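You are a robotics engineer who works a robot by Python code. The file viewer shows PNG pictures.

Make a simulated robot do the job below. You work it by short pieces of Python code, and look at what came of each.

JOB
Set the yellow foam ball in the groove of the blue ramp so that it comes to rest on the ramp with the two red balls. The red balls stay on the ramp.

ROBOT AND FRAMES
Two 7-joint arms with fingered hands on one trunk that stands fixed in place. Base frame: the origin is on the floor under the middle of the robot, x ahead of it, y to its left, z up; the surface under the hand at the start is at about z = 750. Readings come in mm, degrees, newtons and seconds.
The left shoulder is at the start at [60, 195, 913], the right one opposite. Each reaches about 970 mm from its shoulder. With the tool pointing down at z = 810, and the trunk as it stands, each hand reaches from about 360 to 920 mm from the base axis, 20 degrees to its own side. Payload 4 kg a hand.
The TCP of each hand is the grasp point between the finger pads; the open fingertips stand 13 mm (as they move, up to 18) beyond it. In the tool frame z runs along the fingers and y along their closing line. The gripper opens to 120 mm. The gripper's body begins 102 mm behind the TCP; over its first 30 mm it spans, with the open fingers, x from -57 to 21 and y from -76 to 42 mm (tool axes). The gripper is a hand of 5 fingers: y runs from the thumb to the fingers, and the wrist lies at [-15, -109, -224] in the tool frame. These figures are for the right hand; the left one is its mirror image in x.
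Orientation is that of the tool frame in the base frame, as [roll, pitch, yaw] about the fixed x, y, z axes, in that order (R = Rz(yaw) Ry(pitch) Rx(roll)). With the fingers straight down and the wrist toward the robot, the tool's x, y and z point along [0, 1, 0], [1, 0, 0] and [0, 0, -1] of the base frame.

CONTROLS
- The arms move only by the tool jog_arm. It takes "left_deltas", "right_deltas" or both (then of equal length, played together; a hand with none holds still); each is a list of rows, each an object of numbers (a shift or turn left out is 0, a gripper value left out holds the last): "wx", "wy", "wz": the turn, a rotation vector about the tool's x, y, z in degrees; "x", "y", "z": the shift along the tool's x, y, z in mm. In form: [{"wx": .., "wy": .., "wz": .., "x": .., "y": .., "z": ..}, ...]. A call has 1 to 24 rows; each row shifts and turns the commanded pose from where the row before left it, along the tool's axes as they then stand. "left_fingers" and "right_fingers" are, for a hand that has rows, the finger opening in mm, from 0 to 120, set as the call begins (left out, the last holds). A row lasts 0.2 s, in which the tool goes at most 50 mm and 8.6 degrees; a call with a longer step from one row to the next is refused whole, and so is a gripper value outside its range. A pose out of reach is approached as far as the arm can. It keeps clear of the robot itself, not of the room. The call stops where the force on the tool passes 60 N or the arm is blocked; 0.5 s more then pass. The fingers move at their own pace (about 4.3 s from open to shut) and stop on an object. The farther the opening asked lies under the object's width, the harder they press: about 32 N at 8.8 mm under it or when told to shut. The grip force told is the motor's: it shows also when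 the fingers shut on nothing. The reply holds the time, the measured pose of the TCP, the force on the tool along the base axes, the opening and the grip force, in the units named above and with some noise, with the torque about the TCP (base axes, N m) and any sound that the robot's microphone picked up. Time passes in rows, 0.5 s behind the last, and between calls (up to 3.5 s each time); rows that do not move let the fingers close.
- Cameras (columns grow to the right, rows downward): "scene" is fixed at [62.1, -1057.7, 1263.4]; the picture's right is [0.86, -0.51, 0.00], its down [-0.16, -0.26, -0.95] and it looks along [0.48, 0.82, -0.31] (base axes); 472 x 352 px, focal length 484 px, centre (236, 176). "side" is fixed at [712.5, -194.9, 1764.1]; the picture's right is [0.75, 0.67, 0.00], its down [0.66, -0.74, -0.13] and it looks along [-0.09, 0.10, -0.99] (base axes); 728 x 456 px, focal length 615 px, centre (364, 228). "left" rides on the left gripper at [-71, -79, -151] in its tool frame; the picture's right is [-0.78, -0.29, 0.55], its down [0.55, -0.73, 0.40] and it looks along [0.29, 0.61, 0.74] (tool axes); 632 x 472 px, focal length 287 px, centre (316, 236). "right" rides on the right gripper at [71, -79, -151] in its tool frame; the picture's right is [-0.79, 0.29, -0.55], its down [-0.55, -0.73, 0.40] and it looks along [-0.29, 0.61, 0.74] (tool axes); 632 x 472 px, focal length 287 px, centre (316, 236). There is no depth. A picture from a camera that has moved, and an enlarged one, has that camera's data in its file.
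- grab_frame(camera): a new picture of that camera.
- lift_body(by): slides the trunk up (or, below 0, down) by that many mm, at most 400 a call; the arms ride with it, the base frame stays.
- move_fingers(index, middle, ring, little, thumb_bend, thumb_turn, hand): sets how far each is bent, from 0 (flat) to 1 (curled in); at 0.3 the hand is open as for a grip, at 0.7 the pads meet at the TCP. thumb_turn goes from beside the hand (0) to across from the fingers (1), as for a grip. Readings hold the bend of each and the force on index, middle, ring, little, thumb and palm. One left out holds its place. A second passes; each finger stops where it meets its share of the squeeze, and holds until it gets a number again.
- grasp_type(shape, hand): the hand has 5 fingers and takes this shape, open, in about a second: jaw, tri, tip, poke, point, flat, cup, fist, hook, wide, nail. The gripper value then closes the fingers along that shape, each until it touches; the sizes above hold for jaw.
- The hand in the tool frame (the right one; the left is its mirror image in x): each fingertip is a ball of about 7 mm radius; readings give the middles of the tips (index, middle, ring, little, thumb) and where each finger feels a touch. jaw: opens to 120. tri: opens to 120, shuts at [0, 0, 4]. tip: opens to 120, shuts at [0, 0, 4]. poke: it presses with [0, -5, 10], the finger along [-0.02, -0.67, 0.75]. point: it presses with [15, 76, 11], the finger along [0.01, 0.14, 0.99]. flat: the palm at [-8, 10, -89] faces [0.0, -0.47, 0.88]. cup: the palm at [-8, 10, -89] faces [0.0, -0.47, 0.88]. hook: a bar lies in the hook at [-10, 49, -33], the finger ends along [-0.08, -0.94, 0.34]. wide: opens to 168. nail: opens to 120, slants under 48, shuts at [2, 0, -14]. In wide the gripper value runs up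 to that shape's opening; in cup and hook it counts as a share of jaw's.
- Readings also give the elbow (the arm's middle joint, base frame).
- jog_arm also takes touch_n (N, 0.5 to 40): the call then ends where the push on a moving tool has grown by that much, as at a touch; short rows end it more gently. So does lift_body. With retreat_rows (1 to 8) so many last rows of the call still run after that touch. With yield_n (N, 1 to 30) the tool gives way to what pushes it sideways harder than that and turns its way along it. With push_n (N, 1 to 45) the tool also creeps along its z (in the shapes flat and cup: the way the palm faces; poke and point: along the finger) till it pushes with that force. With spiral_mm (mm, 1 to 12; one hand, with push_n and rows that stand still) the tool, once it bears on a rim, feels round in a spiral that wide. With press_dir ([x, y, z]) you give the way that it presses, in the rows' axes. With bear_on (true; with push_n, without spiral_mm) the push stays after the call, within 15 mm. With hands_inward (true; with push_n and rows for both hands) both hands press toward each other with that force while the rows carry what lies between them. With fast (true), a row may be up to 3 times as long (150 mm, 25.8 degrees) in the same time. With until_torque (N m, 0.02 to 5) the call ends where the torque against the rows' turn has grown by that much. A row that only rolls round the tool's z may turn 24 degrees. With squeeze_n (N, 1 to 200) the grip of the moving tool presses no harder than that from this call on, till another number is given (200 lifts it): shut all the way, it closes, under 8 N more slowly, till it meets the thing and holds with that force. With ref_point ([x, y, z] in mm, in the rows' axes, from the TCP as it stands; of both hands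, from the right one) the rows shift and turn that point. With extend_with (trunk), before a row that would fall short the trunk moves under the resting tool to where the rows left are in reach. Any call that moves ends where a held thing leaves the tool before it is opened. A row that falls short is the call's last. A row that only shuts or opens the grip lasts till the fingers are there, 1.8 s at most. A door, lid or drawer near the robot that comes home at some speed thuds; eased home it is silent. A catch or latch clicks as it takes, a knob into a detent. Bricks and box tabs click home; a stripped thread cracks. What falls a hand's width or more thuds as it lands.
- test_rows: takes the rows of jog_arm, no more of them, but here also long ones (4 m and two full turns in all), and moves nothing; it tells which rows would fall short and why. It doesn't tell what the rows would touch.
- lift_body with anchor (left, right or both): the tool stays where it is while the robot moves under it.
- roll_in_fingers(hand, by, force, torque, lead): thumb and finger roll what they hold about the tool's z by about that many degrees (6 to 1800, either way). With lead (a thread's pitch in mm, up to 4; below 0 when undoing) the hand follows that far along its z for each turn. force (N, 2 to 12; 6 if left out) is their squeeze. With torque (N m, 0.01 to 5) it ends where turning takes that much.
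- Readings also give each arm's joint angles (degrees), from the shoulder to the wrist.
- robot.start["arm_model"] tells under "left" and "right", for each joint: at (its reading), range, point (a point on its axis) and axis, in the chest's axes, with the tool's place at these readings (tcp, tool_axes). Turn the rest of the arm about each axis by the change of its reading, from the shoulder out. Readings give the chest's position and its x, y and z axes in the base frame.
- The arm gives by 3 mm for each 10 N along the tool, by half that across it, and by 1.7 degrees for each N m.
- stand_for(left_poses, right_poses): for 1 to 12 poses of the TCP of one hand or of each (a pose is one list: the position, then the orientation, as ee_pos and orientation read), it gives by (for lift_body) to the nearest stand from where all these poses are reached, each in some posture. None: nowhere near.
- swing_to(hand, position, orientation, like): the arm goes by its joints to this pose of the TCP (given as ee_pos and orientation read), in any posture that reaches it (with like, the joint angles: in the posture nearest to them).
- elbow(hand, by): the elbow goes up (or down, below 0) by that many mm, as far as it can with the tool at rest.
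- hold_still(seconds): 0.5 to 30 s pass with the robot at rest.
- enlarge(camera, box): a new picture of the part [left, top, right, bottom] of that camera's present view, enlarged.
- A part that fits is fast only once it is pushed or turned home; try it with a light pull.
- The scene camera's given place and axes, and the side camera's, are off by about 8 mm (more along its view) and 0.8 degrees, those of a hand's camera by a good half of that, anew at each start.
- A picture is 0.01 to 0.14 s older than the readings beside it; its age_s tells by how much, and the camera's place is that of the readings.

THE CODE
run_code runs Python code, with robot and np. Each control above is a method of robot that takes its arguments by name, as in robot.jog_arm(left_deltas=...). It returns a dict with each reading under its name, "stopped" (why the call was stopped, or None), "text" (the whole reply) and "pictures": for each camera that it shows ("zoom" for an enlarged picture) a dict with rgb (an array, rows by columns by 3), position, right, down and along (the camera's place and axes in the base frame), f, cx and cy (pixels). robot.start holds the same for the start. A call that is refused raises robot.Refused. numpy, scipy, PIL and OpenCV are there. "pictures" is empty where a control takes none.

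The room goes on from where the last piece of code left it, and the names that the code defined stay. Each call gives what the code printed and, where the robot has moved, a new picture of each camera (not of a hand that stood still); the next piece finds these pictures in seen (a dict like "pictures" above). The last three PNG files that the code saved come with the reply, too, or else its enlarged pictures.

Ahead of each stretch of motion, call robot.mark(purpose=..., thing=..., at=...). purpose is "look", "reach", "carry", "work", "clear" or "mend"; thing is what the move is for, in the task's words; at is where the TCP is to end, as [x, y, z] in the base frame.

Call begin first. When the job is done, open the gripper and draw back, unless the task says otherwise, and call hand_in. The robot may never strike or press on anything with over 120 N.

Request:
begin()

```text
The code runs in /workdir/runs/start0.
time_s: 0.0
left_ee_pos: [684.8, 90.1, 1068.9]
left_orientation: [-180.0, 0.1, 90.0]
left_force: [0.3, -0.5, 0.0]
left_moment: [0.03, 0.0, 0.02]
left_gripper_width: 119.6
left_grip_force: 0.1
left_shape: jaw
left_bend: [0.3, 0.3, 0.3, 0.3, 0.3, 0.97]
left_finger forces: [0.0, 0.0, 0.0, 0.0, 0.0, 0.0]
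left_fingertips: [[-5.9, 65.9, 5.2], [11.2, 67.3, 4.9], [27.5, 68.1, -0.1], [43.0, 69.2, -17.7], [-0.2, -66.9, 2.4]]
left_joint angles: [-30.3, 27.2, -3.6, 70.1, -35.0, 59.5, 32.5]
left_elbow: [229.1, 206.2, 1223.3]
right_ee_pos: [521.7, -344.8, 1028.6]
right_orientation: [-179.9, -0.1, 90.1]
right_force: [-0.4, 0.1, -0.8]
right_moment: [0.0, -0.06, 0.03]
right_gripper_width: 119.6
right_grip_force: 0.0
right_shape: jaw
right_bend: [0.3, 0.3, 0.3, 0.3, 0.3, 0.97]
right_finger forces: [0.1, 0.0, 0.1, 0.0, 0.0, 0.1]
right_fingertips: [[6.0, 67.5, 5.5], [-11.6, 66.7, 4.8], [-28.3, 67.5, -0.1], [-43.2, 69.1, -18.1], [0.2, -66.6, 1.8]]
right_joint angles: [4.9, -7.7, 7.4, 104.4, -22.8, 47.6, 6.0]
right_elbow: [49.1, -311.6, 1249.9]
trunk travel left (down, up): [-335.0, 255.0]
chest position: [1.1, -0.3, 913.3]
chest axes: [[1.0, -0.0002, -0.0016], [0.0002, 1.0, 0.0006], [0.0016, -0.0006, 1.0]]
at 0 s; pictures: scene, right, left, side
```

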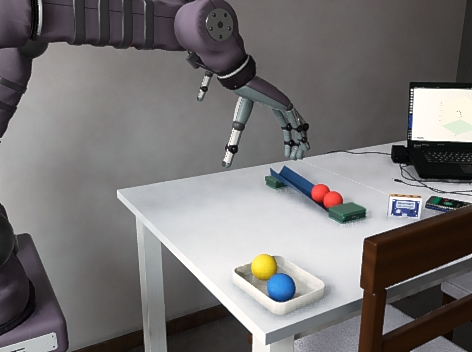

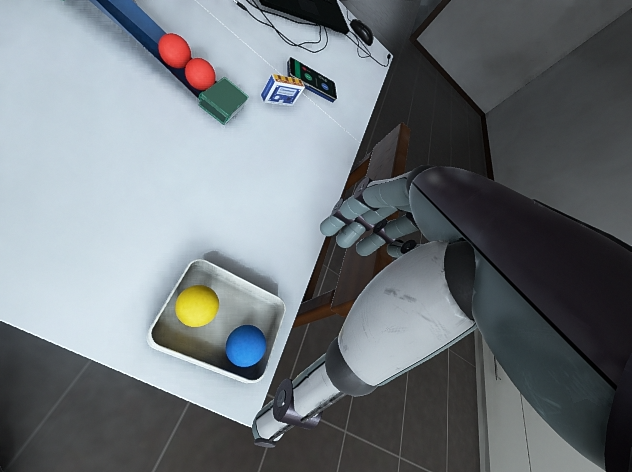

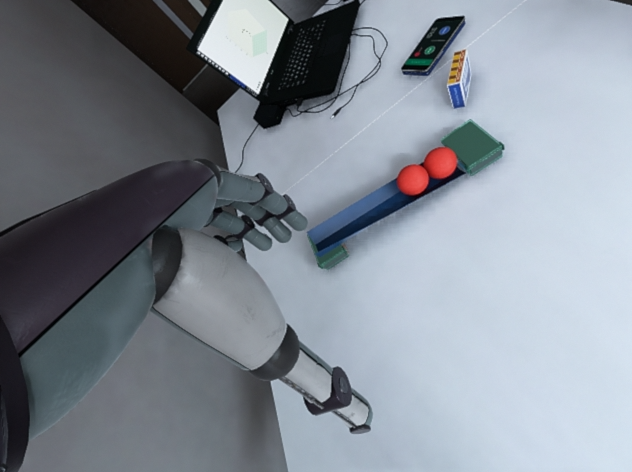

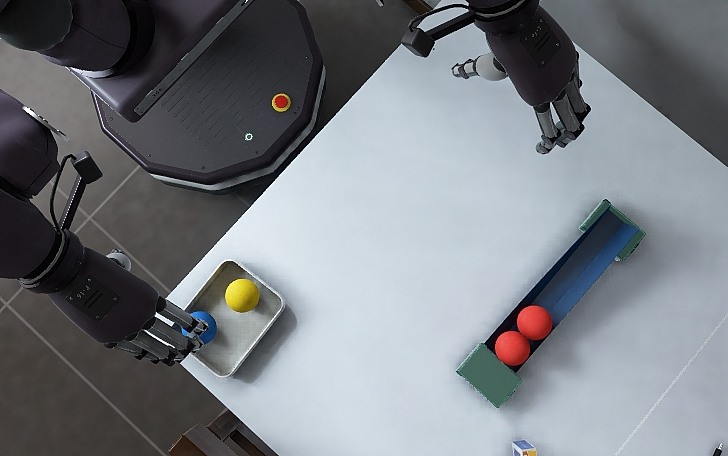

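```python
import numpy as np
from PIL import Image
S=robot.start
for k,p in S['pictures'].items():
    print(k,{a:(np.round(b,3).tolist() if a!='rgb' else b.shape) for a,b in p.items()})
print(S['arm_model']['right'])
Z={}
def zoom(cam,box,name):
    r=robot.enlarge(camera=cam,box=box)
    p=r['pictures']['zoom']; Z[name]=p
    Image.fromarray(np.asarray(p['rgb']).astype(np.uint8)).save(name+'.png')
    print(name,{a:(np.round(b,3).tolist() if a!='rgb' else b.shape) for a,b in p.items()})
    return p
zoom('scene',[255,150,385,240],'sc_ramp');
zoom('side',[440,185,670,420],'si_ramp');
zoom('left',[290,105,520,280],'le_ramp');
```

```text
scene {'position': [62.1, -1057.7, 1263.4], 'right': [0.861, -0.509, 0.0], 'down': [-0.155, -0.263, -0.952], 'along': [0.484, 0.82, -0.305], 'f': 483.6, 'cx': 236.0, 'cy': 176.0, 'age_s': 0.018, 'rgb': (352, 472, 3)}
right {'position': [442.9, -274.4, 1179.2], 'right': [0.292, -0.785, 0.547], 'down': [-0.735, -0.55, -0.398], 'along': [0.612, -0.286, -0.737], 'f': 286.8, 'cx': 316.0, 'cy': 236.0, 'age_s': 0.031, 'rgb': (472, 632, 3)}
left {'position': [606.9, 19.9, 1218.7], 'right': [-0.291, -0.786, -0.545], 'down': [-0.735, 0.548, -0.399], 'along': [0.612, 0.285, -0.738], 'f': 286.8, 'cx': 316.0, 'cy': 236.0, 'age_s': 0.029, 'rgb': (472, 632, 3)}
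side {'position': [712.5, -194.9, 1764.1], 'right': [0.746, 0.666, 0.0], 'down': [0.66, -0.74, -0.129], 'along': [-0.086, 0.096, -0.992], 'f': 614.7, 'cx': 364.0, 'cy': 228.0, 'age_s': 0.037, 'rgb': (456, 728, 3)}
{'at': [4.88, -7.72, 7.37, 104.41, -22.79, 47.56, 6.05], 'range': [[-129.0, 129.0], [-84.0, 118.0], [-147.0, 147.0], [2.0, 147.0], [-164.0, 164.0], [-115.0, 115.0], [-172.0, 172.0]], 'point': [[58.8, -137.2, -155.6], [58.5, -194.1, 0.5], [44.2, -228.8, 99.3], [48.1, -310.0, 335.2], [164.8, -313.2, 359.8], [408.9, -359.0, 341.1], [451.2, -359.0, 285.3]], 'axis': [[0.0015, 0.3423, -0.9396], [0.0846, 0.9362, 0.3412], [-0.1354, -0.3285, 0.9348], [-0.0427, 0.9445, 0.3257], [0.9924, 0.0777, -0.0952], [-0.084, 0.9944, -0.064], [0.6036, -0.0003, -0.7973]], 'slides': [False, False, False, False, False, False, False], 'tcp': [518.0, -344.1, 117.6], 'tool_axes': [[0.0, 1.0, -0.0004], [1.0, 0.0, 0.0022], [0.0022, -0.0004, -1.0]]}
sc_ramp {'position': [62.1, -1057.7, 1263.4], 'right': [0.861, -0.509, 0.0], 'down': [-0.155, -0.263, -0.952], 'along': [0.484, 0.82, -0.305], 'f': 1755.7, 'cx': -69.0, 'cy': 107.0, 'age_s': 0.018, 'rgb': (352, 472, 3)}
si_ramp {'position': [712.5, -194.9, 1764.1], 'right': [0.746, 0.666, 0.0], 'down': [0.66, -0.74, -0.129], 'along': [-0.086, 0.096, -0.992], 'f': 1192.8, 'cx': 21.7, 'cy': 83.4, 'age_s': 0.037, 'rgb': (456, 728, 3)}
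le_ramp {'position': [606.9, 19.9, 1218.7], 'right': [-0.291, -0.786, -0.545], 'down': [-0.735, 0.548, -0.399], 'along': [0.612, 0.285, -0.738], 'f': 773.5, 'cx': 76.0, 'cy': 353.3, 'age_s': 0.029, 'rgb': (472, 632, 3)}
at 0 s; pictures: sc_ramp.png, si_ramp.png, le_ramp.png
```

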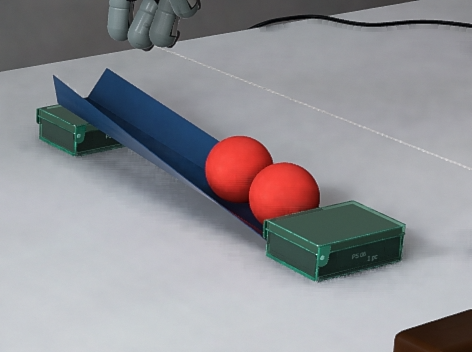

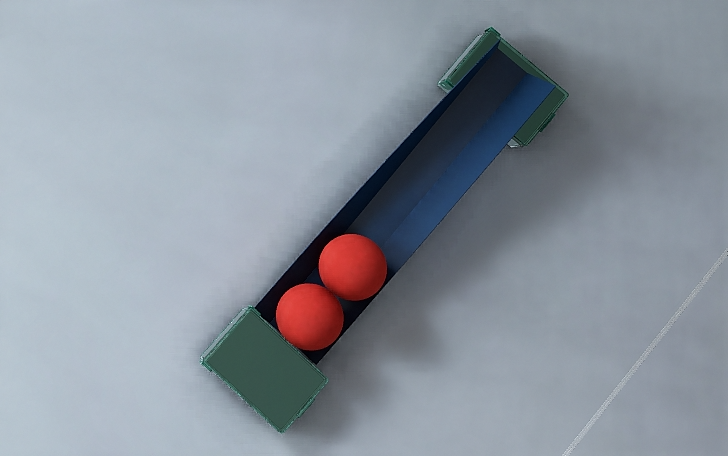

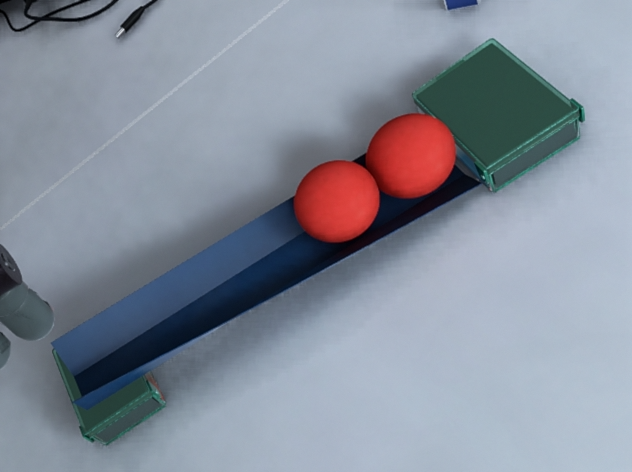

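```python
zoom('scene',[225,240,335,325],'sc_tray');
zoom('right',[135,245,305,395],'ri_tray');
zoom('right',[80,0,260,135],'ri_ramp');
```

```text
sc_tray {'position': [62.1, -1057.7, 1263.4], 'right': [0.861, -0.509, 0.0], 'down': [-0.155, -0.263, -0.952], 'along': [0.484, 0.82, -0.305], 'f': 2002.5, 'cx': 53.8, 'cy': -265.0, 'age_s': 0.018, 'rgb': (352, 472, 3)}
ri_tray {'position': [442.9, -274.4, 1179.2], 'right': [0.292, -0.785, 0.547], 'down': [-0.735, -0.55, -0.398], 'along': [0.612, -0.286, -0.737], 'f': 902.5, 'cx': 618.1, 'cy': -28.3, 'age_s': 0.031, 'rgb': (472, 632, 3)}
ri_ramp {'position': [442.9, -274.4, 1179.2], 'right': [0.292, -0.785, 0.547], 'down': [-0.735, -0.55, -0.398], 'along': [0.612, -0.286, -0.737], 'f': 1002.7, 'cx': 826.5, 'cy': 825.1, 'age_s': 0.031, 'rgb': (472, 632, 3)}
at 0 s; pictures: sc_tray.png, ri_tray.png, ri_ramp.png
```

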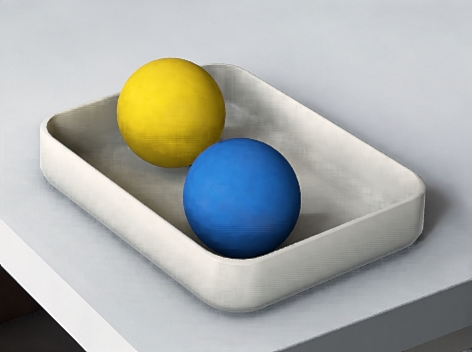

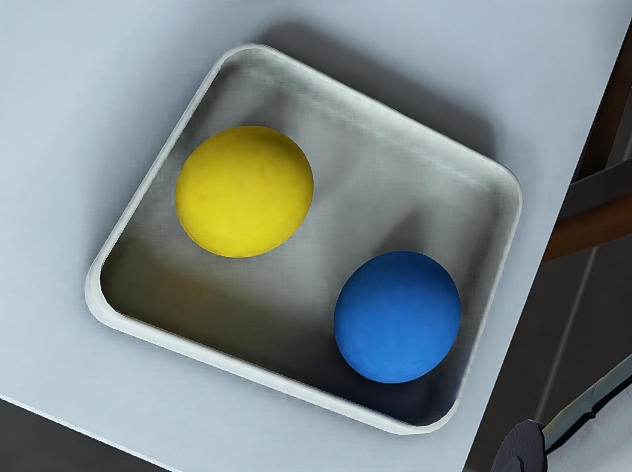

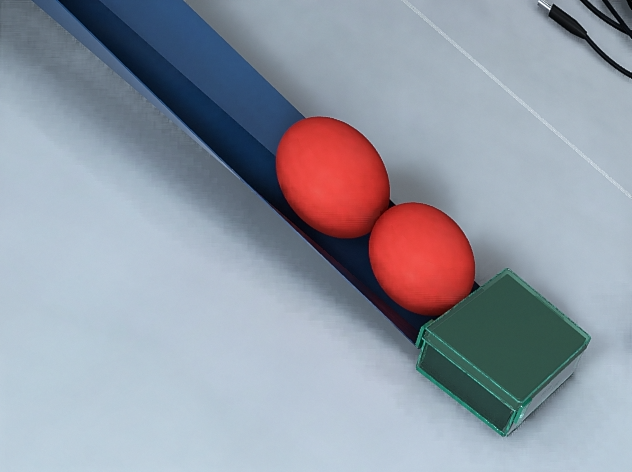

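```python
zoom('side',[165,250,300,385],'si_tray');
import cv2
from scipy import ndimage as ndi, optimize as opt
def ray(p,u,v):
    d=np.array(p['along'])+np.array(p['right'])*(u-p['cx'])/p['f']+np.array(p['down'])*(v-p['cy'])/p['f']
    return np.array(p['position'],float),d/np.linalg.norm(d)
def proj(p,X):
    d=np.array(X,float)-np.array(p['position'])
    z=d@np.array(p['along'])
    return np.array([p['cx']+p['f']*(d@np.array(p['right']))/z,p['cy']+p['f']*(d@np.array(p['down']))/z]).T
def tri(rays):
    A=np.zeros((3,3));b=np.zeros(3)
    for o,d in rays:
        M=np.eye(3)-np.outer(d,d);A+=M;b+=M@o
    X=np.linalg.solve(A,b)
    return X,[round(float(np.linalg.norm(np.cross(X-o,d))),1) for o,d in rays]
def onz(p,u,v,z):
    o,d=ray(p,u,v);return o+d*(z-o[2])/d[2]
def mask(p,col):
    hsv=cv2.cvtColor(np.asarray(p['rgb']).astype(np.uint8),cv2.COLOR_RGB2HSV).astype(int)
    h,s,v=hsv[...,0],hsv[...,1],hsv[...,2]
    if col=='y': return (h>18)&(h<38)&(s>130)&(v>60)
    if col=='r': return ((h<8)|(h>172))&(s>120)&(v>75)
    if col=='b': return (h>98)&(h<115)&(s>160)&(v>50)
def fitball(p,col,c,r):
    m=ndi.binary_fill_holes(ndi.binary_opening(mask(p,col),iterations=1))
    cs,_=cv2.findContours(m.astype(np.uint8),cv2.RETR_EXTERNAL,cv2.CHAIN_APPROX_NONE)
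    pts=np.concatenate([q[:,0,:] for q in cs]).astype(float)+0.5
    dd=np.linalg.norm(pts-np.array(c),axis=1)
    pts=pts[(dd>0.8*r)&(dd<1.2*r)]
    D=np.array([ray(p,*q)[1] for q in pts])
    def res(x):
        d=ray(p,x[0],x[1])[1]
        return (np.arccos(np.clip(D@d,-1,1))-x[2])*p['f']
    s=opt.least_squares(res,[c[0],c[1],r/p['f']],loss='cauchy',f_scale=0.7,x_scale=[1,1,1/p['f']])
    return ray(p,s.x[0],s.x[1]),s.x[2]+0.5/p['f'],s.x[:2]
def ball(obs,col):
    F=[fitball(Z[n] if isinstance(n,str) else n,col,c,r) for n,c,r in obs]
    X,e=tri([f[0] for f in F])
    print(X.round(1),e,'diam',[round(float(2*np.sin(f[1])*np.linalg.norm(X-f[0][0])),1) for f in F],[f[2].round(1).tolist() for f in F])
    return X,F
R2,F2=ball([('sc_ramp',(239,170),34),('si_ramp',(353,267),34),('le_ramp',(336,201),42)],'r')
R1,F1=ball([('sc_ramp',(284,197),35),('si_ramp',(310,317),34),('le_ramp',(411,155),43)],'r')
```

```text
si_tray {'position': [712.5, -194.9, 1764.1], 'right': [0.746, 0.666, 0.0], 'down': [0.66, -0.74, -0.129], 'along': [-0.086, 0.096, -0.992], 'f': 2076.4, 'cx': 808.2, 'cy': -74.3, 'age_s': 0.037, 'rgb': (456, 728, 3)}
[941.3 -32.8 784.4] [12.2, 13.0, 8.5] diam [53.6, 53.8, 53.7] [[239.2, 169.1], [352.3, 267.1], [336.8, 201.6]]
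[942.4 -85.8 777.4] [11.5, 13.2, 8.5] diam [53.8, 53.7, 53.7] [[283.2, 196.8], [309.4, 316.6], [410.6, 156.3]]
at 0 s; pictures: si_tray.png
```

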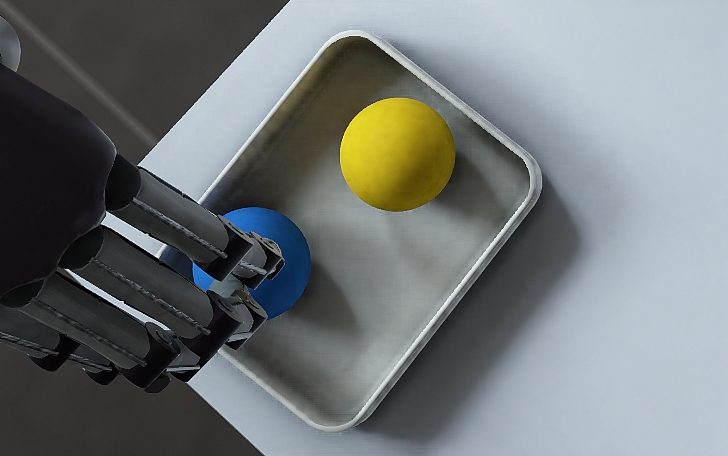

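```python
from scipy.spatial.transform import Rotation as Rot
R2,F2=ball([('sc_ramp',(239,170),34),('si_ramp',(353,267),34),('le_ramp',(336,201),42),('ri_ramp',(333,177),58)],'r')
R1,F1=ball([('sc_ramp',(284,197),35),('si_ramp',(310,317),34),('le_ramp',(411,155),43),('ri_ramp',(422,259),55)],'r')
Y,FY=ball([('sc_tray',(171,112),54),('si_tray',(397,154),57),('ri_tray',(244,191),67)],'y')
B,FB=ball([('sc_tray',(241,198),59),('si_tray',(252,265),58),('ri_tray',(397,317),64)],'b')
obs={}
obs['R2']=dict(zip(['sc','si','le','ri'],[f[0] for f in F2]))
obs['R1']=dict(zip(['sc','si','le','ri'],[f[0] for f in F1]))
obs['Y']=dict(zip(['sc','si','ri'],[f[0] for f in FY]))
obs['B']=dict(zip(['sc','si','ri'],[f[0] for f in FB]))
zoom('scene',[260,158,305,195],'sc_top');
zoom('side',[572,193,655,268],'si_top');
zoom('left',[298,215,365,275],'le_top');
```

```text
[941.4 -33.2 783.8] [11.9, 13.0, 8.9, 1.4] diam [53.6, 53.8, 53.8, 53.9] [[239.2, 169.1], [352.3, 267.1], [336.8, 201.6], [334.0, 179.0]]
[942.5 -86.2 777. ] [11.2, 13.2, 8.9, 1.3] diam [53.8, 53.7, 53.8, 54.0] [[283.2, 196.8], [309.4, 316.6], [410.6, 156.3], [422.6, 259.9]]
[ 561.5 -312.1  778.8] [7.9, 7.2, 1.7] diam [53.9, 53.5, 53.5] [[171.0, 112.8], [397.8, 154.2], [246.0, 190.6]]
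[ 545.4 -395.2  778.5] [7.5, 6.8, 1.4] diam [52.5, 53.2, 53.9] [[241.0, 195.9], [252.3, 264.8], [398.4, 316.2]]
sc_top {'position': [62.1, -1057.7, 1263.4], 'right': [0.861, -0.509, 0.0], 'down': [-0.155, -0.263, -0.952], 'along': [0.484, 0.82, -0.305], 'f': 4600.3, 'cx': -206.4, 'cy': 171.2, 'age_s': 0.018, 'rgb': (352, 472, 3)}
si_top {'position': [712.5, -194.9, 1764.1], 'right': [0.746, 0.666, 0.0], 'down': [0.66, -0.74, -0.129], 'along': [-0.086, 0.096, -0.992], 'f': 3737.5, 'cx': -1153.0, 'cy': 212.8, 'age_s': 0.037, 'rgb': (456, 728, 3)}
le_top {'position': [606.9, 19.9, 1218.7], 'right': [-0.291, -0.786, -0.545], 'down': [-0.735, 0.548, -0.399], 'along': [0.612, 0.285, -0.738], 'f': 2256.1, 'cx': 194.1, 'cy': 165.2, 'age_s': 0.029, 'rgb': (472, 632, 3)}
at 0 s; pictures: sc_top.png, si_top.png, le_top.png
```

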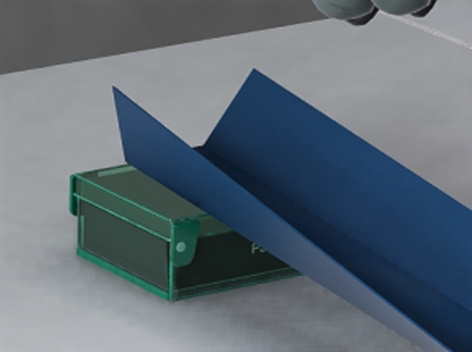

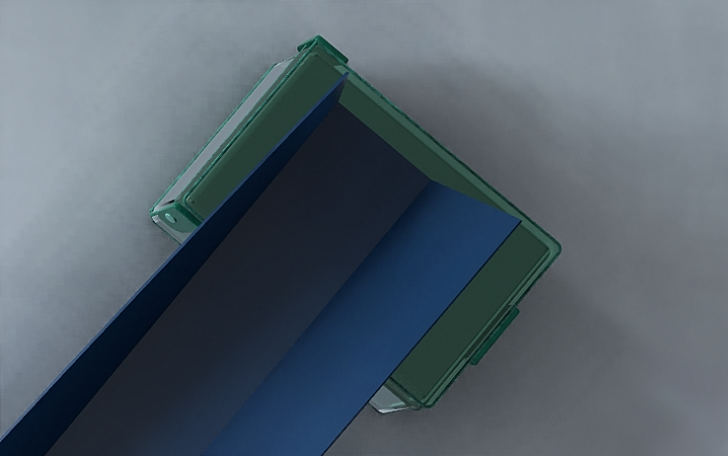

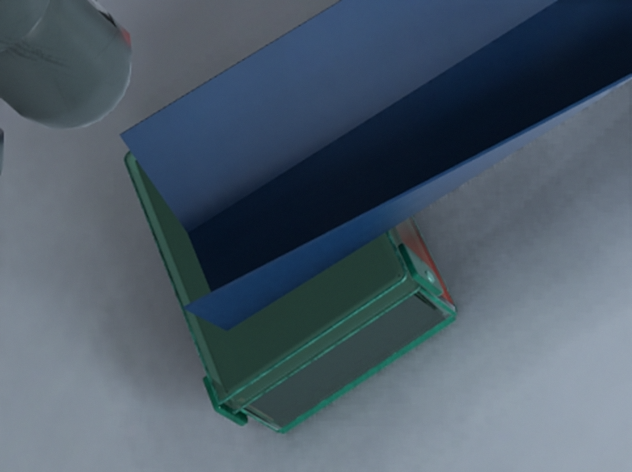

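```python
zoom('scene',[305,178,372,228],'sc_bot');
zoom('side',[448,295,565,415],'si_bot');
zoom('left',[390,110,512,205],'le_bot');
```

```text
sc_bot {'position': [62.1, -1057.7, 1263.4], 'right': [0.861, -0.509, 0.0], 'down': [-0.155, -0.263, -0.952], 'along': [0.484, 0.82, -0.305], 'f': 3404.2, 'cx': -485.6, 'cy': -14.1, 'age_s': 0.018, 'rgb': (352, 472, 3)}
si_bot {'position': [712.5, -194.9, 1764.1], 'right': [0.746, 0.666, 0.0], 'down': [0.66, -0.74, -0.129], 'along': [-0.086, 0.096, -0.992], 'f': 2335.9, 'cx': -177.5, 'cy': -254.6, 'age_s': 0.037, 'rgb': (456, 728, 3)}
le_bot {'position': [606.9, 19.9, 1218.7], 'right': [-0.291, -0.786, -0.545], 'down': [-0.735, 0.548, -0.399], 'along': [0.612, 0.285, -0.738], 'f': 1424.9, 'cx': -354.7, 'cy': 626.0, 'age_s': 0.029, 'rgb': (472, 632, 3)}
at 0 s; pictures: sc_bot.png, si_bot.png, le_bot.png
```

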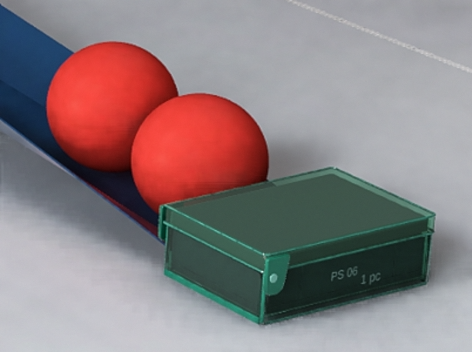

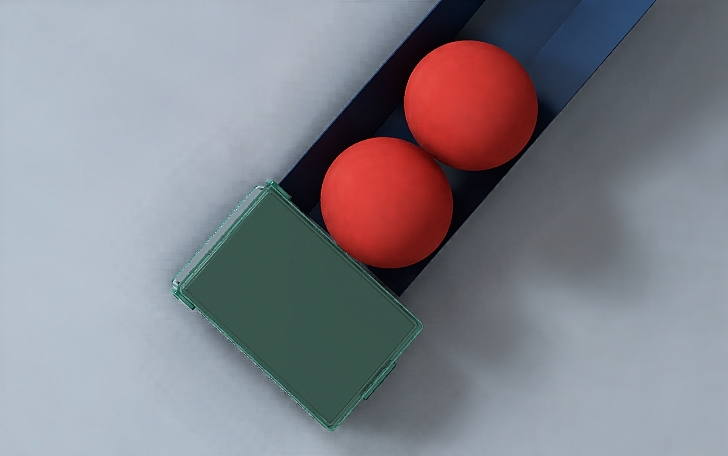

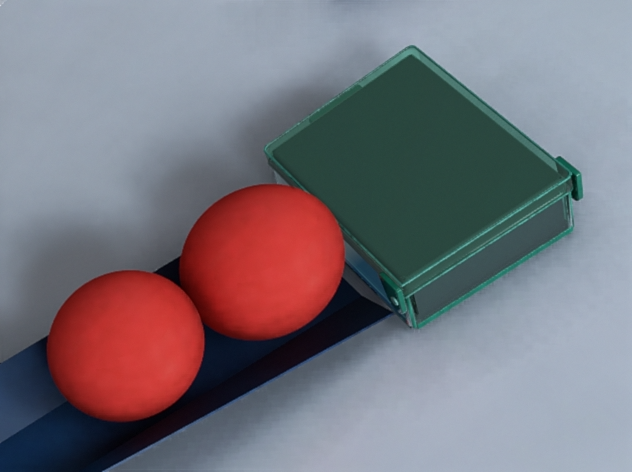

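```python
def add(name,**kw):
    obs[name]={k[:2]:ray(Z[k],*v) for k,v in kw.items()}
add('TN',sc_top=(113,86),si_top=(347,72),le_top=(187,308))
add('TF',sc_top=(254,68),si_top=(521,222),le_top=(121,134))
add('FF',sc_top=(203,146),si_top=(430,180),le_top=(188,233))
add('FN',sc_top=(126,161),si_top=(337,101),le_top=(228,330))
add('B1',sc_bot=(435,214),si_bot=(333,431),le_bot=(413,45),ri_ramp=(591,336))
add('B2',sc_bot=(333,167),si_bot=(423,325),le_bot=(265,149),ri_ramp=(508,268))
cams=['sc','si','le','ri']
sig={'sc':(6,0.55),'si':(6,0.55),'le':(3.3,0.3),'ri':(3.3,0.3)}
def BA():
    names=list(obs)
    X0=np.array([tri(list(obs[n].values()))[0] for n in names])
    def res(x):
        C=x[:24].reshape(4,6);X=x[24:].reshape(-1,3);r=[]
        for i,c in enumerate(cams):
            r+=list(C[i,:3]/sig[c][0])+list(C[i,3:]/sig[c][1])
        for j,n in enumerate(names):
            for c,(o,d) in obs[n].items():
                i=cams.index(c)
                d2=Rot.from_rotvec(np.radians(C[i,3:])).apply(d)
                r+=list(np.cross(X[j]-o-C[i,:3],d2)/0.6)
        return np.array(r)
    s=opt.least_squares(res,np.r_[np.zeros(24),X0.ravel()])
    C=s.x[:24].reshape(4,6);P=dict(zip(names,s.x[24:].reshape(-1,3)))
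    sd=np.sqrt(np.diag(np.linalg.inv(s.jac.T@s.jac)))[24:].reshape(-1,3)
    print(C.round(2),s.cost)
    for j,n in enumerate(names): print(n,P[n].round(1),sd[j].round(1))
    return dict(zip(cams,C)),P
CC,P=BA()
def cray(n,u,v):
    o,d=ray(Z[n],u,v);c=CC[n[:2]]
    return o+c[:3],Rot.from_rotvec(np.radians(c[3:])).apply(d)
def conz(n,u,v,z):
    o,d=cray(n,u,v);return o+d*(z-o[2])/d[2]
for z in (775,780,785):
    print(z)
    print(' si',[conz('si_tray',*q,z)[:2].round(0).tolist() for q in [(330,42),(378,36),(530,155),(538,195),(362,420),(310,424),(200,205)]])
    print(' ri',[conz('ri_tray',*q,z)[:2].round(0).tolist() for q in [(115,315),(98,265),(222,60),(270,46),(505,168),(521,205),(455,405),(405,426)]])
    print(' sc',[conz('sc_tray',*q,z)[:2].round(0).tolist() for q in [(45,138),(62,108),(205,65),(245,68),(415,172),(405,202),(262,258),(205,250)]])
```

```text
[[ 1.26  2.61 -1.77 -0.27 -0.06  0.55]
 [ 1.62  0.94  9.21  0.01 -0.59 -0.18]
 [-2.5  -2.11 -0.68 -0.    0.21 -0.36]
 [ 1.62  1.04 -1.57  0.04  0.07  0.19]] 6.275449394656052
R2 [944.2 -30.  778.9] [3.8 3.1 4.1]
R1 [944.7 -83.7 772.9] [3.8 3.  4.1]
Y [ 564.3 -309.3  771.8] [2.7 2.7 3.8]
B [ 548.  -393.2  772.9] [2.7 2.8 3.8]
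TN [910.8 190.3 805. ] [4.  4.1 4.7]
TF [970.4 190.9 802.4] [4.4 4.2 4.7]
FF [952.  194.1 776. ] [4.3 4.2 4.9]
FN [919.7 194.1 775.6] [4.1 4.2 4.9]
B1 [ 989.  -170.6  771. ] [3.9 3.  4.1]
B2 [ 989.9 -112.5  770.7] [4.  3.  4.1]
775
 si [[504.0, -291.0], [519.0, -274.0], [612.0, -267.0], [628.0, -279.0], [637.0, -411.0], [620.0, -428.0], [511.0, -389.0]]
 ri [[502.0, -292.0], [514.0, -277.0], [607.0, -271.0], [624.0, -284.0], [632.0, -411.0], [620.0, -426.0], [526.0, -433.0], [510.0, -415.0]]
 sc [[494.0, -305.0], [516.0, -283.0], [604.0, -280.0], [621.0, -293.0], [630.0, -419.0], [608.0, -438.0], [524.0, -443.0], [506.0, -425.0]]
780
 si [[505.0, -291.0], [520.0, -273.0], [613.0, -267.0], [628.0, -278.0], [637.0, -410.0], [620.0, -427.0], [512.0, -388.0]]
 ri [[501.0, -292.0], [513.0, -277.0], [605.0, -271.0], [622.0, -284.0], [630.0, -409.0], [617.0, -424.0], [525.0, -431.0], [509.0, -413.0]]
 sc [[490.0, -313.0], [512.0, -291.0], [599.0, -288.0], [615.0, -301.0], [624.0, -426.0], [603.0, -444.0], [519.0, -449.0], [502.0, -432.0]]
785
 si [[506.0, -290.0], [521.0, -273.0], [613.0, -267.0], [629.0, -278.0], [637.0, -409.0], [621.0, -426.0], [513.0, -387.0]]
 ri [[500.0, -292.0], [512.0, -277.0], [603.0, -271.0], [620.0, -284.0], [627.0, -407.0], [615.0, -422.0], [524.0, -429.0], [508.0, -412.0]]
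 sc [[485.0, -320.0], [507.0, -299.0], [593.0, -296.0], [609.0, -309.0], [618.0, -432.0], [597.0, -450.0], [515.0, -455.0], [497.0, -438.0]]
at 0 s; pictures: none, as the robot has not moved
```

```python
AM=S['arm_model']['right']
print([k for k in S.keys()])
CH=np.array(S['chest position'])
q0=np.array(AM['at']);PT=np.array(AM['point']);AX=np.array(AM['axis']);AX/=np.linalg.norm(AX,axis=1)[:,None]
RG=np.array(AM['range'])
def fk(q,full=False):
    R=np.eye(3);t=np.zeros(3);pts=[]
    for i in range(7):
        pts.append(R@PT[i]+t+CH)
        Ri=Rot.from_rotvec(AX[i]*np.radians(q[i]-q0[i])).as_matrix()
        t=t+R@(PT[i]-Ri@PT[i]);R=R@Ri
    p=R@np.array(AM['tcp'])+t+CH;Rt=R@np.array(AM['tool_axes']).T
    return (p,Rt,np.array(pts)) if full else (p,Rt)
def ik(p,R,qi):
    def res(q):
        a,b=fk(q)
        return np.r_[a-p,3*np.degrees(Rot.from_matrix(R.T@b).as_rotvec()),0.01*(q-qi)]
    s=opt.least_squares(res,np.clip(qi,RG[:,0]+3.1,RG[:,1]-3.1),bounds=(RG[:,0]+3,RG[:,1]-3),max_nfev=60)
    return s.x,np.linalg.norm(s.fun[:6])
for e in (2,10,20,25,30,40,50):
    q=q0.copy();q[3]=e;pts=fk(q,True)[2];print(e,np.linalg.norm(pts[5]-pts[1]).round(1))
Rdown=np.array([[0,1,0],[1,0,0],[0,0,-1.]]).T
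def Rof(psi,inc,th):
    # psi azimuth of closing line, inc its rise, th lean about it
    return Rot.from_euler('ZYX',[psi,-inc,-th],degrees=True).as_matrix()@Rdown
tgt=np.array([943,50,790.])
for psi,inc,th in [(15,35,0),(15,40,0),(45,20,35),(45,20,45),(55,15,45),(60,10,50),(60,10,55),(70,0,60),(70,0,65),(70,10,50),(70,10,55),(80,10,55),(80,20,50),(80,20,55),(90,20,55),(90,10,60),(70,25,45),(45,0,70),(45,10,60)]:
    R=Rof(psi,inc,th);q,e=ik(tgt,R,q0);pts=fk(q,True)[2]
    print((psi,inc,th),'err',round(e,1),q.round(0),'wrist',pts[5].round(0),'elb',pts[3].round(0),'cam',(tgt+R@[71,-79,-151]).round(0),'z',R[:,2].round(2))
zoom('scene',[195,50,335,180],'sc_hand');
zoom('side',[10,230,225,380],'si_hand');
```

```text
['stopped', 'text', 'time_s', 'left_ee_pos', 'left_orientation', 'left_force', 'left_moment', 'left_gripper_width', 'left_grip_force', 'left_shape', 'left_bend', 'left_finger forces', 'left_fingertips', 'left_joint angles', 'left_elbow', 'right_ee_pos', 'right_orientation', 'right_force', 'right_moment', 'right_gripper_width', 'right_grip_force', 'right_shape', 'right_bend', 'right_finger forces', 'right_fingertips', 'right_joint angles', 'right_elbow', 'trunk travel left (down, up)', 'chest position', 'chest axes', 'pictures', 'arm_model']
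2 710.6
10 715.0
20 715.7
25 714.0
30 710.9
40 700.7
50 685.3
(15, 35, 0) err 0.0 [-28.  84. -34.  36.  -5.  -2.  21.] wrist [737. -21. 911.] elb [382. -60. 973.] cam [778.  79. 868.] z [ 0.55  0.15 -0.82]
(15, 40, 0) err 0.0 [-29.  83. -34.  38.  13.  -7.   2.] wrist [728. -23. 892.] elb [380. -58. 979.] cam [772.  78. 855.] z [ 0.62  0.17 -0.77]
(45, 20, 35) err 0.0 [-24.  83. -18.  34. -46.   8.  11.] wrist [742.  13. 933.] elb [388. -72. 968.] cam [768.  80. 841.] z [ 0.6  -0.21 -0.77]
(45, 20, 45) err 0.0 [-34.  93. -56.  35. -21.   3.  19.] wrist [726.  41. 912.] elb [368. -22. 938.] cam [766.  95. 816.] z [ 0.67 -0.33 -0.66]
(55, 15, 45) err 0.0 [-27.  82. -24.  38. -39.   2.  -2.] wrist [737.  13. 925.] elb [383. -64. 976.] cam [762.  66. 824.] z [ 0.68 -0.26 -0.68]
(60, 10, 50) err 0.0 [-26.  81. -22.  39. -43.   2.  -8.] wrist [736.  15. 924.] elb [383. -66. 980.] cam [761.  57. 818.] z [ 0.72 -0.29 -0.63]
(60, 10, 55) err 0.0 [-33.  86. -41.  40. -23.  -3. -12.] wrist [726.  24. 910.] elb [371. -34. 967.] cam [759.  61. 804.] z [ 0.76 -0.32 -0.56]
(70, 0, 60) err 0.0 [-27.  80. -23.  44. -42.  -3. -25.] wrist [731.  12. 915.] elb [381. -65. 989.] cam [760.  33. 804.] z [ 0.81 -0.3  -0.5 ]
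(70, 0, 65) err 0.0 [-32.  84. -37.  45. -23.  -8. -33.] wrist [721.  15. 898.] elb [370. -37. 979.] cam [759.  33. 789.] z [ 0.85 -0.31 -0.42]
(70, 10, 50) err 0.0 [-13.  76.  12.  44. -62.   4. -26.] wrist [745. -21. 924.] elb [ 401. -132.  987.] cam [762.  25. 818.] z [ 0.76 -0.16 -0.63]
(70, 10, 55) err 0.0 [-23.  77. -13.  46. -39.  -7. -28.] wrist [734. -14. 910.] elb [388. -90. 999.] cam [760.  28. 804.] z [ 0.8  -0.19 -0.56]
(80, 10, 55) err 0.0 [-12.  75.  -0.  48. -84. -14.  -3.] wrist [748. -49. 910.] elb [ 402. -146.  990.] cam [767.  -3. 804.] z [ 0.82 -0.04 -0.56]
(80, 20, 50) err 0.0 [-10.  77.  -3.  46. -84. -23.   8.] wrist [757. -75. 899.] elb [ 406. -154.  977.] cam [769.  -9. 803.] z [ 0.79  0.08 -0.6 ]
(80, 20, 55) err 0.0 [ -7.  75.  10.  51. -68. -17. -22.] wrist [745. -68. 885.] elb [ 405. -166.  986.] cam [767.  -4. 790.] z [ 0.84  0.05 -0.54]
(90, 20, 55) err 0.0 [ -9.  81. -10.  38. -87. -36.  11.] wrist [ 768. -100.  885.] elb [ 410. -154.  950.] cam [779. -34. 790.] z [ 0.82  0.2  -0.54]
(90, 10, 60) err 0.0 [-11.  77.  -6.  46. -86. -27.  -3.] wrist [757. -79. 894.] elb [ 406. -153.  977.] cam [777. -30. 790.] z [ 0.87  0.09 -0.49]
(70, 25, 45) err 0.0 [ -7.  75.  14.  49. -62. -10. -18.] wrist [746. -59. 897.] elb [ 405. -162.  986.] cam [763.  14. 808.] z [ 0.77  0.04 -0.64]
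(45, 0, 70) err 6.9 [-25.  95. -21.  22. -90.  28.  25.] wrist [714. 110. 879.] elb [381. -45. 897.] cam [770. 112. 775.] z [ 0.66 -0.66 -0.34]
(45, 10, 60) err 0.0 [-30.  94. -45.  30. -68.  16.  39.] wrist [720.  91. 894.] elb [375. -34. 921.] cam [769. 111. 790.] z [ 0.67 -0.55 -0.49]
sc_hand {'position': [62.1, -1057.7, 1263.4], 'right': [0.861, -0.509, 0.0], 'down': [-0.155, -0.263, -0.952], 'along': [0.484, 0.82, -0.305], 'f': 1309.3, 'cx': 157.5, 'cy': 341.2, 'age_s': 0.018, 'rgb': (352, 472, 3)}
si_hand {'position': [712.5, -194.9, 1764.1], 'right': [0.746, 0.666, 0.0], 'down': [0.66, -0.74, -0.129], 'along': [-0.086, 0.096, -0.992], 'f': 1868.7, 'cx': 1106.6, 'cy': -6.1, 'age_s': 0.037, 'rgb': (456, 728, 3)}
at 0 s; pictures: sc_hand.png, si_hand.png
```

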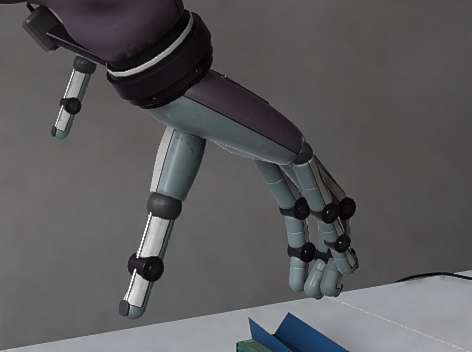

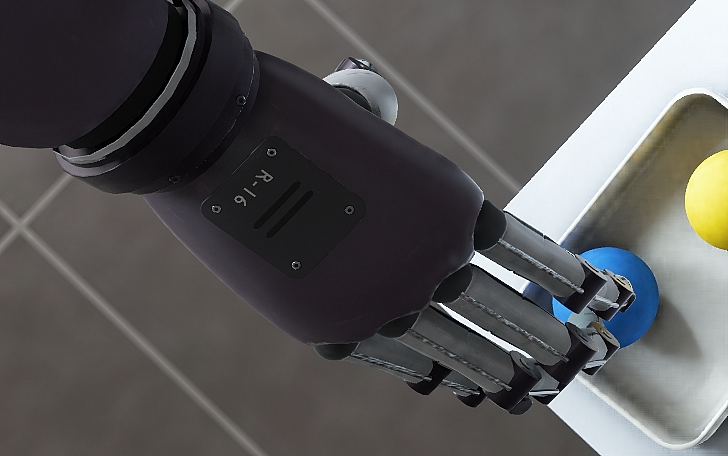

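```python
# wall top edges near the placing spot, from image lines in several cameras
def plane(n,a,b):
    o,d1=cray(n,*a);_,d2=cray(n,*b);nn=np.cross(d1,d2);nn/=np.linalg.norm(nn);return nn,nn@o
def edge(pl,y):
    A=np.array([[n[0],n[2]] for n,c in pl]);b=np.array([c-n[1]*y for n,c in pl])
    x=np.linalg.lstsq(A,b,rcond=None)[0];return np.array([x[0],y,x[1]]),(A@x-b).round(1)
near=[plane('sc_ramp',(53,75),(262,237)),plane('si_ramp',(499,39),(256,306)),plane('le_ramp',(73,402),(482,183)),plane('ri_ramp',(64,0),(417,343))]
far=[plane('sc_ramp',(107,68),(219,142)),plane('si_ramp',(555,86),(317,364)),plane('le_ramp',(51,342),(366,154)),plane('ri_ramp',(184,0),(305,118))]
for y in (-84,-30,45,190): print(y,edge(near,y),edge(far,y))
u=(P['TN']+P['TF'])/2-P['R1'];u/=np.linalg.norm(u);print(u)
def seg(a,b,ra,rb,n=8):
    return [(np.array(a)+(np.array(b)-np.array(a))*t,ra+(rb-ra)*t) for t in np.linspace(0,1,n)]
H=seg([0,-33,3],[0,-39,-23],7.5,9)+seg([0,-39,-23],[0,-42,-55],11,10)+seg([6,32,5],[7,45,-15],7,9)+seg([7,45,-15],[8,55,-40],9,9)+seg([-11,32,5],[-11,50,-15],7,9)+seg([-11,50,-15],[-11,62,-45],9,9)
HP=np.array([h[0] for h in H]);HR=np.array([h[1] for h in H])
ex=np.array([1,0,0.]);ex-=u*(u@ex);ez=np.cross(ex,u)
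def dseg(p,a,b):
    a=np.array(a,float);b=np.array(b,float);t=np.clip((p-a)@(b-a)/((b-a)@(b-a)),0,1);return np.linalg.norm(p-a-t[:,None]*(b-a),axis=1)
def clear(R,bt=np.array([-2,0,3.]),h=0):
    W=(HP-bt)@R.T;p=np.c_[W@ex,W@ez+h]
    return [(dseg(p,a,b)-HR).min() for a,b in (((-30,0),(-17,-27)),((30,0),(17,-27)))]
sh=PT[1]+CH
out=[]
ballp=P['R2']+u*78
for psi in range(50,96,5):
  for inc in range(-5,26,5):
    for th in range(35,61,3):
        R=Rof(psi,inc,th);t=ballp-R@[-2,0,3]
        w=t+R@[-15,-109,-224];dd=np.linalg.norm(w-sh)
        if dd<709: out.append((round(min(clear(R)),1),psi,inc,th,round(dd),round((t+R@[71,-79,-151])[2])))
out.sort(reverse=True)
for o in out[:25]:print(o)
print(ballp)
```

```text
-84 (array([910.27989469, -84.        , 756.11013116]), array([-0.9, -0.3,  0.3,  0.8])) (array([977.87956812, -84.        , 759.1410531 ]), array([ 0.1,  0. ,  0. , -0.2]))
-30 (array([910.22744617, -30.        , 766.11802225]), array([-1. , -0.2,  0.2,  0.9])) (array([976.22816575, -30.        , 768.00476557]), array([-0.1, -0. ,  0. ,  0.1]))
45 (array([910.15460102,  45.        , 780.01787099]), array([-1.1, -0.2,  0.1,  1.2])) (array([973.93455135,  45.        , 780.31547735]), array([-0.5, -0.1, -0. ,  0.5]))
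190 (array([910.01376705, 190.        , 806.89091189]), array([-1.3, -0.1, -0.2,  1.6])) (array([969.50023018, 190.        , 804.11618677]), array([-1.1, -0.1, -0.1,  1.4]))
[-0.0147444   0.99363761  0.11165527]
(np.float64(3.5), 80, 5, 53, 708, 815)
(np.float64(2.5), 70, 0, 56, 706, 813)
(np.float64(2.3), 80, 5, 56, 702, 806)
(np.float64(2.2), 75, 5, 53, 705, 815)
(np.float64(1.7), 70, 0, 59, 700, 804)
(np.float64(1.2), 75, 5, 56, 699, 806)
(np.float64(1.1), 75, 0, 56, 705, 813)
(np.float64(1.1), 70, -5, 59, 707, 811)
(np.float64(1.1), 65, 0, 56, 708, 813)
(np.float64(0.5), 70, 5, 53, 704, 815)
(np.float64(0.5), 65, 0, 59, 703, 804)
(np.float64(0.4), 80, 5, 59, 696, 797)
(np.float64(0.2), 75, 10, 50, 706, 816)
(np.float64(0.2), 75, 5, 59, 693, 797)
(np.float64(0.1), 90, 10, 59, 705, 790)
(np.float64(0.1), 85, 5, 56, 706, 806)
(np.float64(0.1), 80, 10, 53, 704, 808)
(np.float64(-0.3), 85, 10, 56, 703, 799)
(np.float64(-0.3), 70, 5, 56, 699, 806)
(np.float64(-0.8), 75, 10, 53, 700, 808)
(np.float64(-0.8), 65, 5, 53, 706, 815)
(np.float64(-0.8), 60, 0, 59, 709, 804)
(np.float64(-1.1), 80, 10, 56, 698, 799)
(np.float64(-1.1), 70, 5, 59, 694, 797)
(np.float64(-1.2), 75, 0, 59, 699, 804)
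[943.04399741  47.47506256 787.60487163]
at 0 s; pictures: none, as the robot has not moved
```

```python
last=S
def pose(r=None):
    r=r or last
    return np.array(r['right_ee_pos'],float),Rot.from_euler('xyz',r['right_orientation'],degrees=True).as_matrix()
def rows_from(path,p,R):
    rows=[]
    for p2,R2_ in path:
        d=R.T@(p2-p);w=np.degrees(Rot.from_matrix(R.T@R2_).as_rotvec())
        rows.append(dict(zip(['x','y','z','wx','wy','wz'],[float(v) for v in np.r_[d,w]])));p,R=p2,R2_
    return rows
def slerp(Ra,Rb,s): return Ra@Rot.from_rotvec(s*Rot.from_matrix(Ra.T@Rb).as_rotvec()).as_matrix()
def ease(t): return t*t*(3-2*t)
def line(p2,Rb,n,e=ease):
    p,R=pose();p2=np.array(p2,float)
    return rows_from([(p+(p2-p)*e(t),slerp(R,Rb,e(t))) for t in np.arange(1,n+1)/n],p,R)
def show(r):
    global last
    last=r
    print('\n'.join(l for l in r['text'].split('\n') if not l.startswith('left_')));print('stopped',r['stopped'])
hover=[564,-307,838]
robot.mark(purpose='reach',thing='yellow foam ball',at=[564,-307,778])
show(robot.grasp_type(shape='tri',hand='right'))
show(robot.jog_arm(right_deltas=line(hover,Rdown,10),right_fingers=74))
```

```text
time_s: 0.9
right_ee_pos: [521.9, -344.8, 1028.6]
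right_orientation: [-179.9, -0.2, 90.1]
right_force: [-0.5, 0.6, 0.9]
right_moment: [-0.03, 0.01, 0.0]
right_gripper_width: 119.8
right_grip_force: 0.0
right_shape: tri
right_bend: [0.3, 0.3, 0.92, 0.93, 0.3, 0.97]
right_finger forces: [0.0, 0.0, 0.1, 0.0, 0.0, 0.0]
right_fingertips: [[8.8, 66.8, 5.4], [-10.1, 66.7, 5.1], [-24.0, -11.2, -59.4], [-38.2, -12.0, -68.4], [-0.4, -67.6, 0.9]]
right_joint angles: [4.9, -7.7, 7.4, 104.3, -22.8, 47.6, 6.0]
right_elbow: [53.1, -306.9, 1247.8]
trunk travel left (down, up): [-335.0, 255.0]
chest position: [1.1, -0.3, 913.3]
chest axes: [[1.0, 0.0, -0.0016], [0.0, 1.0, 0.0006], [0.0016, -0.0006, 1.0]]
stopped None
time_s: 4.2
right_ee_pos: [562.3, -309.3, 839.3]
right_orientation: [180.0, 0.3, 89.8]
right_force: [-0.1, 0.1, 0.1]
right_moment: [-0.03, 0.0, 0.02]
right_gripper_width: 73.6
right_grip_force: 0.0
right_shape: tri
right_bend: [0.45, 0.46, 0.95, 0.96, 0.46, 0.99]
right_finger forces: [0.0, 0.0, 0.0, 0.1, 0.0, 0.0]
right_fingertips: [[9.1, 43.8, 5.1], [-9.8, 44.1, 3.5], [-24.9, -10.1, -66.0], [-36.3, -10.3, -72.6], [-0.3, -45.3, 3.8]]
right_joint angles: [7.8, 5.0, 3.4, 125.9, -56.3, 16.2, 38.9]
right_elbow: [128.6, -319.7, 1234.1]
right joints allow a turn about the tool's z of: [0.0, 0.0]
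trunk travel left (down, up): [-335.0, 255.0]
chest position: [1.2, -0.2, 913.3]
chest axes: [[1.0, 0.0, -0.0018], [0.0, 1.0, 0.0006], [0.0018, -0.0006, 1.0]]
stopped None
at 4 s; pictures: scene, right, side
```

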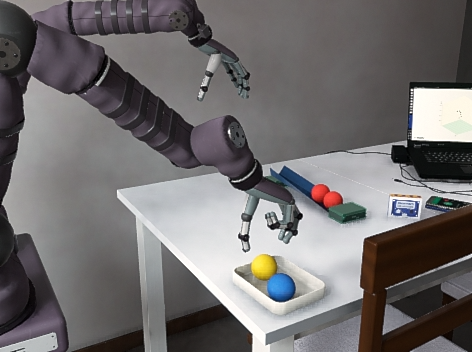

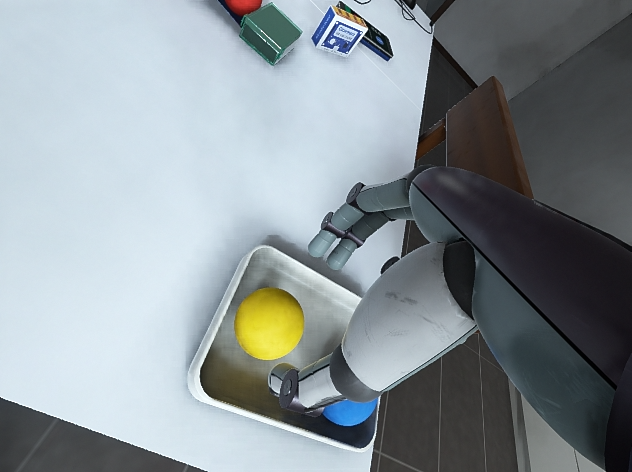

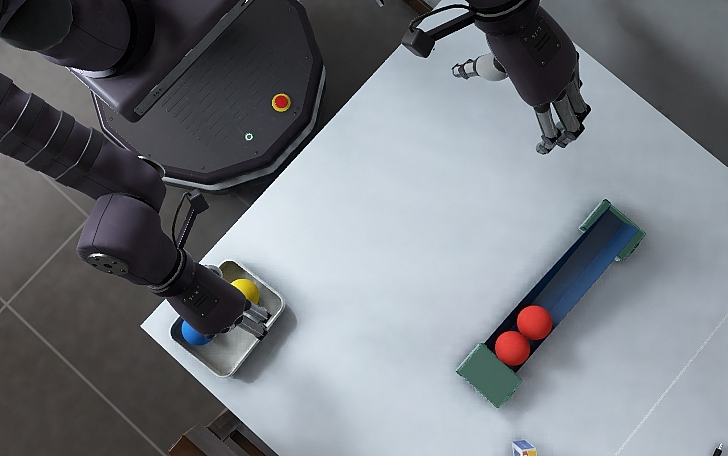

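```python
zoom('right',[205,215,385,425],'ri_h');zoom('scene',[225,185,335,305],'sc_h');zoom('side',[200,250,300,345],'si_h');
f=fitball(Z['ri_h'],'y',proj(Z['ri_h'],P['Y']),79)
f=fitball(Z['ri_h'],'y',f[2],79)
o,d=f[0];Yh=o+d*26.9/np.sin(f[1]);print(f[2],'by size',Yh.round(1),'tri',tri([f[0],obs['Y']['ri']]))
p,R=pose()
tips=np.array(last['right_fingertips'])@R.T+p
from PIL import ImageDraw
def cproj(n,X):
    q=Z[n];c=CC[n[:2]];o=np.array(q['position'])
    if n[:2]=='ri': return proj(q,X)
    return proj(q,o+Rot.from_rotvec(np.radians(c[3:])).inv().apply(X-o-c[:3]))
def overlay(n,pts):
    im=Image.fromarray(np.asarray(Z[n]['rgb']).astype(np.uint8));dr=ImageDraw.Draw(im)
    for X,r in pts:
        c=cproj(n,X);rr=r*Z[n]['f']/((X-np.array(Z[n]['position']))@np.array(Z[n]['along']))
        dr.ellipse([c[0]-rr,c[1]-rr,c[0]+rr,c[1]+rr],outline=(255,0,255));print(n,c.round(1),round(rr/r,2))
    im.save(n+'.png')
for n in ('ri_h','sc_h','si_h'): overlay(n,[(tips[i],7) for i in (0,1,4)]+[(P['Y'],26.9)])
```

```text
ri_h {'position': [484.0, -235.7, 989.6], 'right': [0.289, -0.783, 0.551], 'down': [-0.735, -0.55, -0.397], 'along': [0.614, -0.29, -0.734], 'f': 644.6, 'cx': 363.2, 'cy': 47.2, 'age_s': 0.036, 'rgb': (472, 632, 3)}
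sc_h {'position': [62.1, -1057.7, 1263.4], 'right': [0.861, -0.509, 0.0], 'down': [-0.155, -0.263, -0.952], 'along': [0.484, 0.82, -0.305], 'f': 1418.4, 'cx': 106.9, 'cy': -26.4, 'age_s': 0.023, 'rgb': (352, 472, 3)}
si_h {'position': [712.5, -194.9, 1764.1], 'right': [0.746, 0.666, 0.0], 'down': [0.66, -0.74, -0.129], 'along': [-0.086, 0.096, -0.992], 'f': 2950.6, 'cx': 911.2, 'cy': -105.6, 'age_s': 0.042, 'rgb': (456, 728, 3)}
[259.61982647 241.48007035] by size [ 561.8 -309.9  777.8] tri (array([ 562.72515833, -310.76959342,  775.23609917]), [0.0, 0.0])
ri_h [364.1  70.8] 3.1
ri_h [412.1  99.3] 3.04
ri_h [290.  370.2] 4.16
ri_h [253.7 237.4] 2.8
sc_h [234.1 143.8] 1.4
sc_h [249.9 151.4] 1.42
sc_h [133.7 174.4] 1.47
sc_h [189.9 241.2] 1.41
si_h [407.6 284.1] 3.2
si_h [366.4 330. ] 3.22
si_h [180.5 117.4] 3.18
si_h [328.2 219.2] 2.99
at 4 s; pictures: ri_h.png, sc_h.png, si_h.png
```

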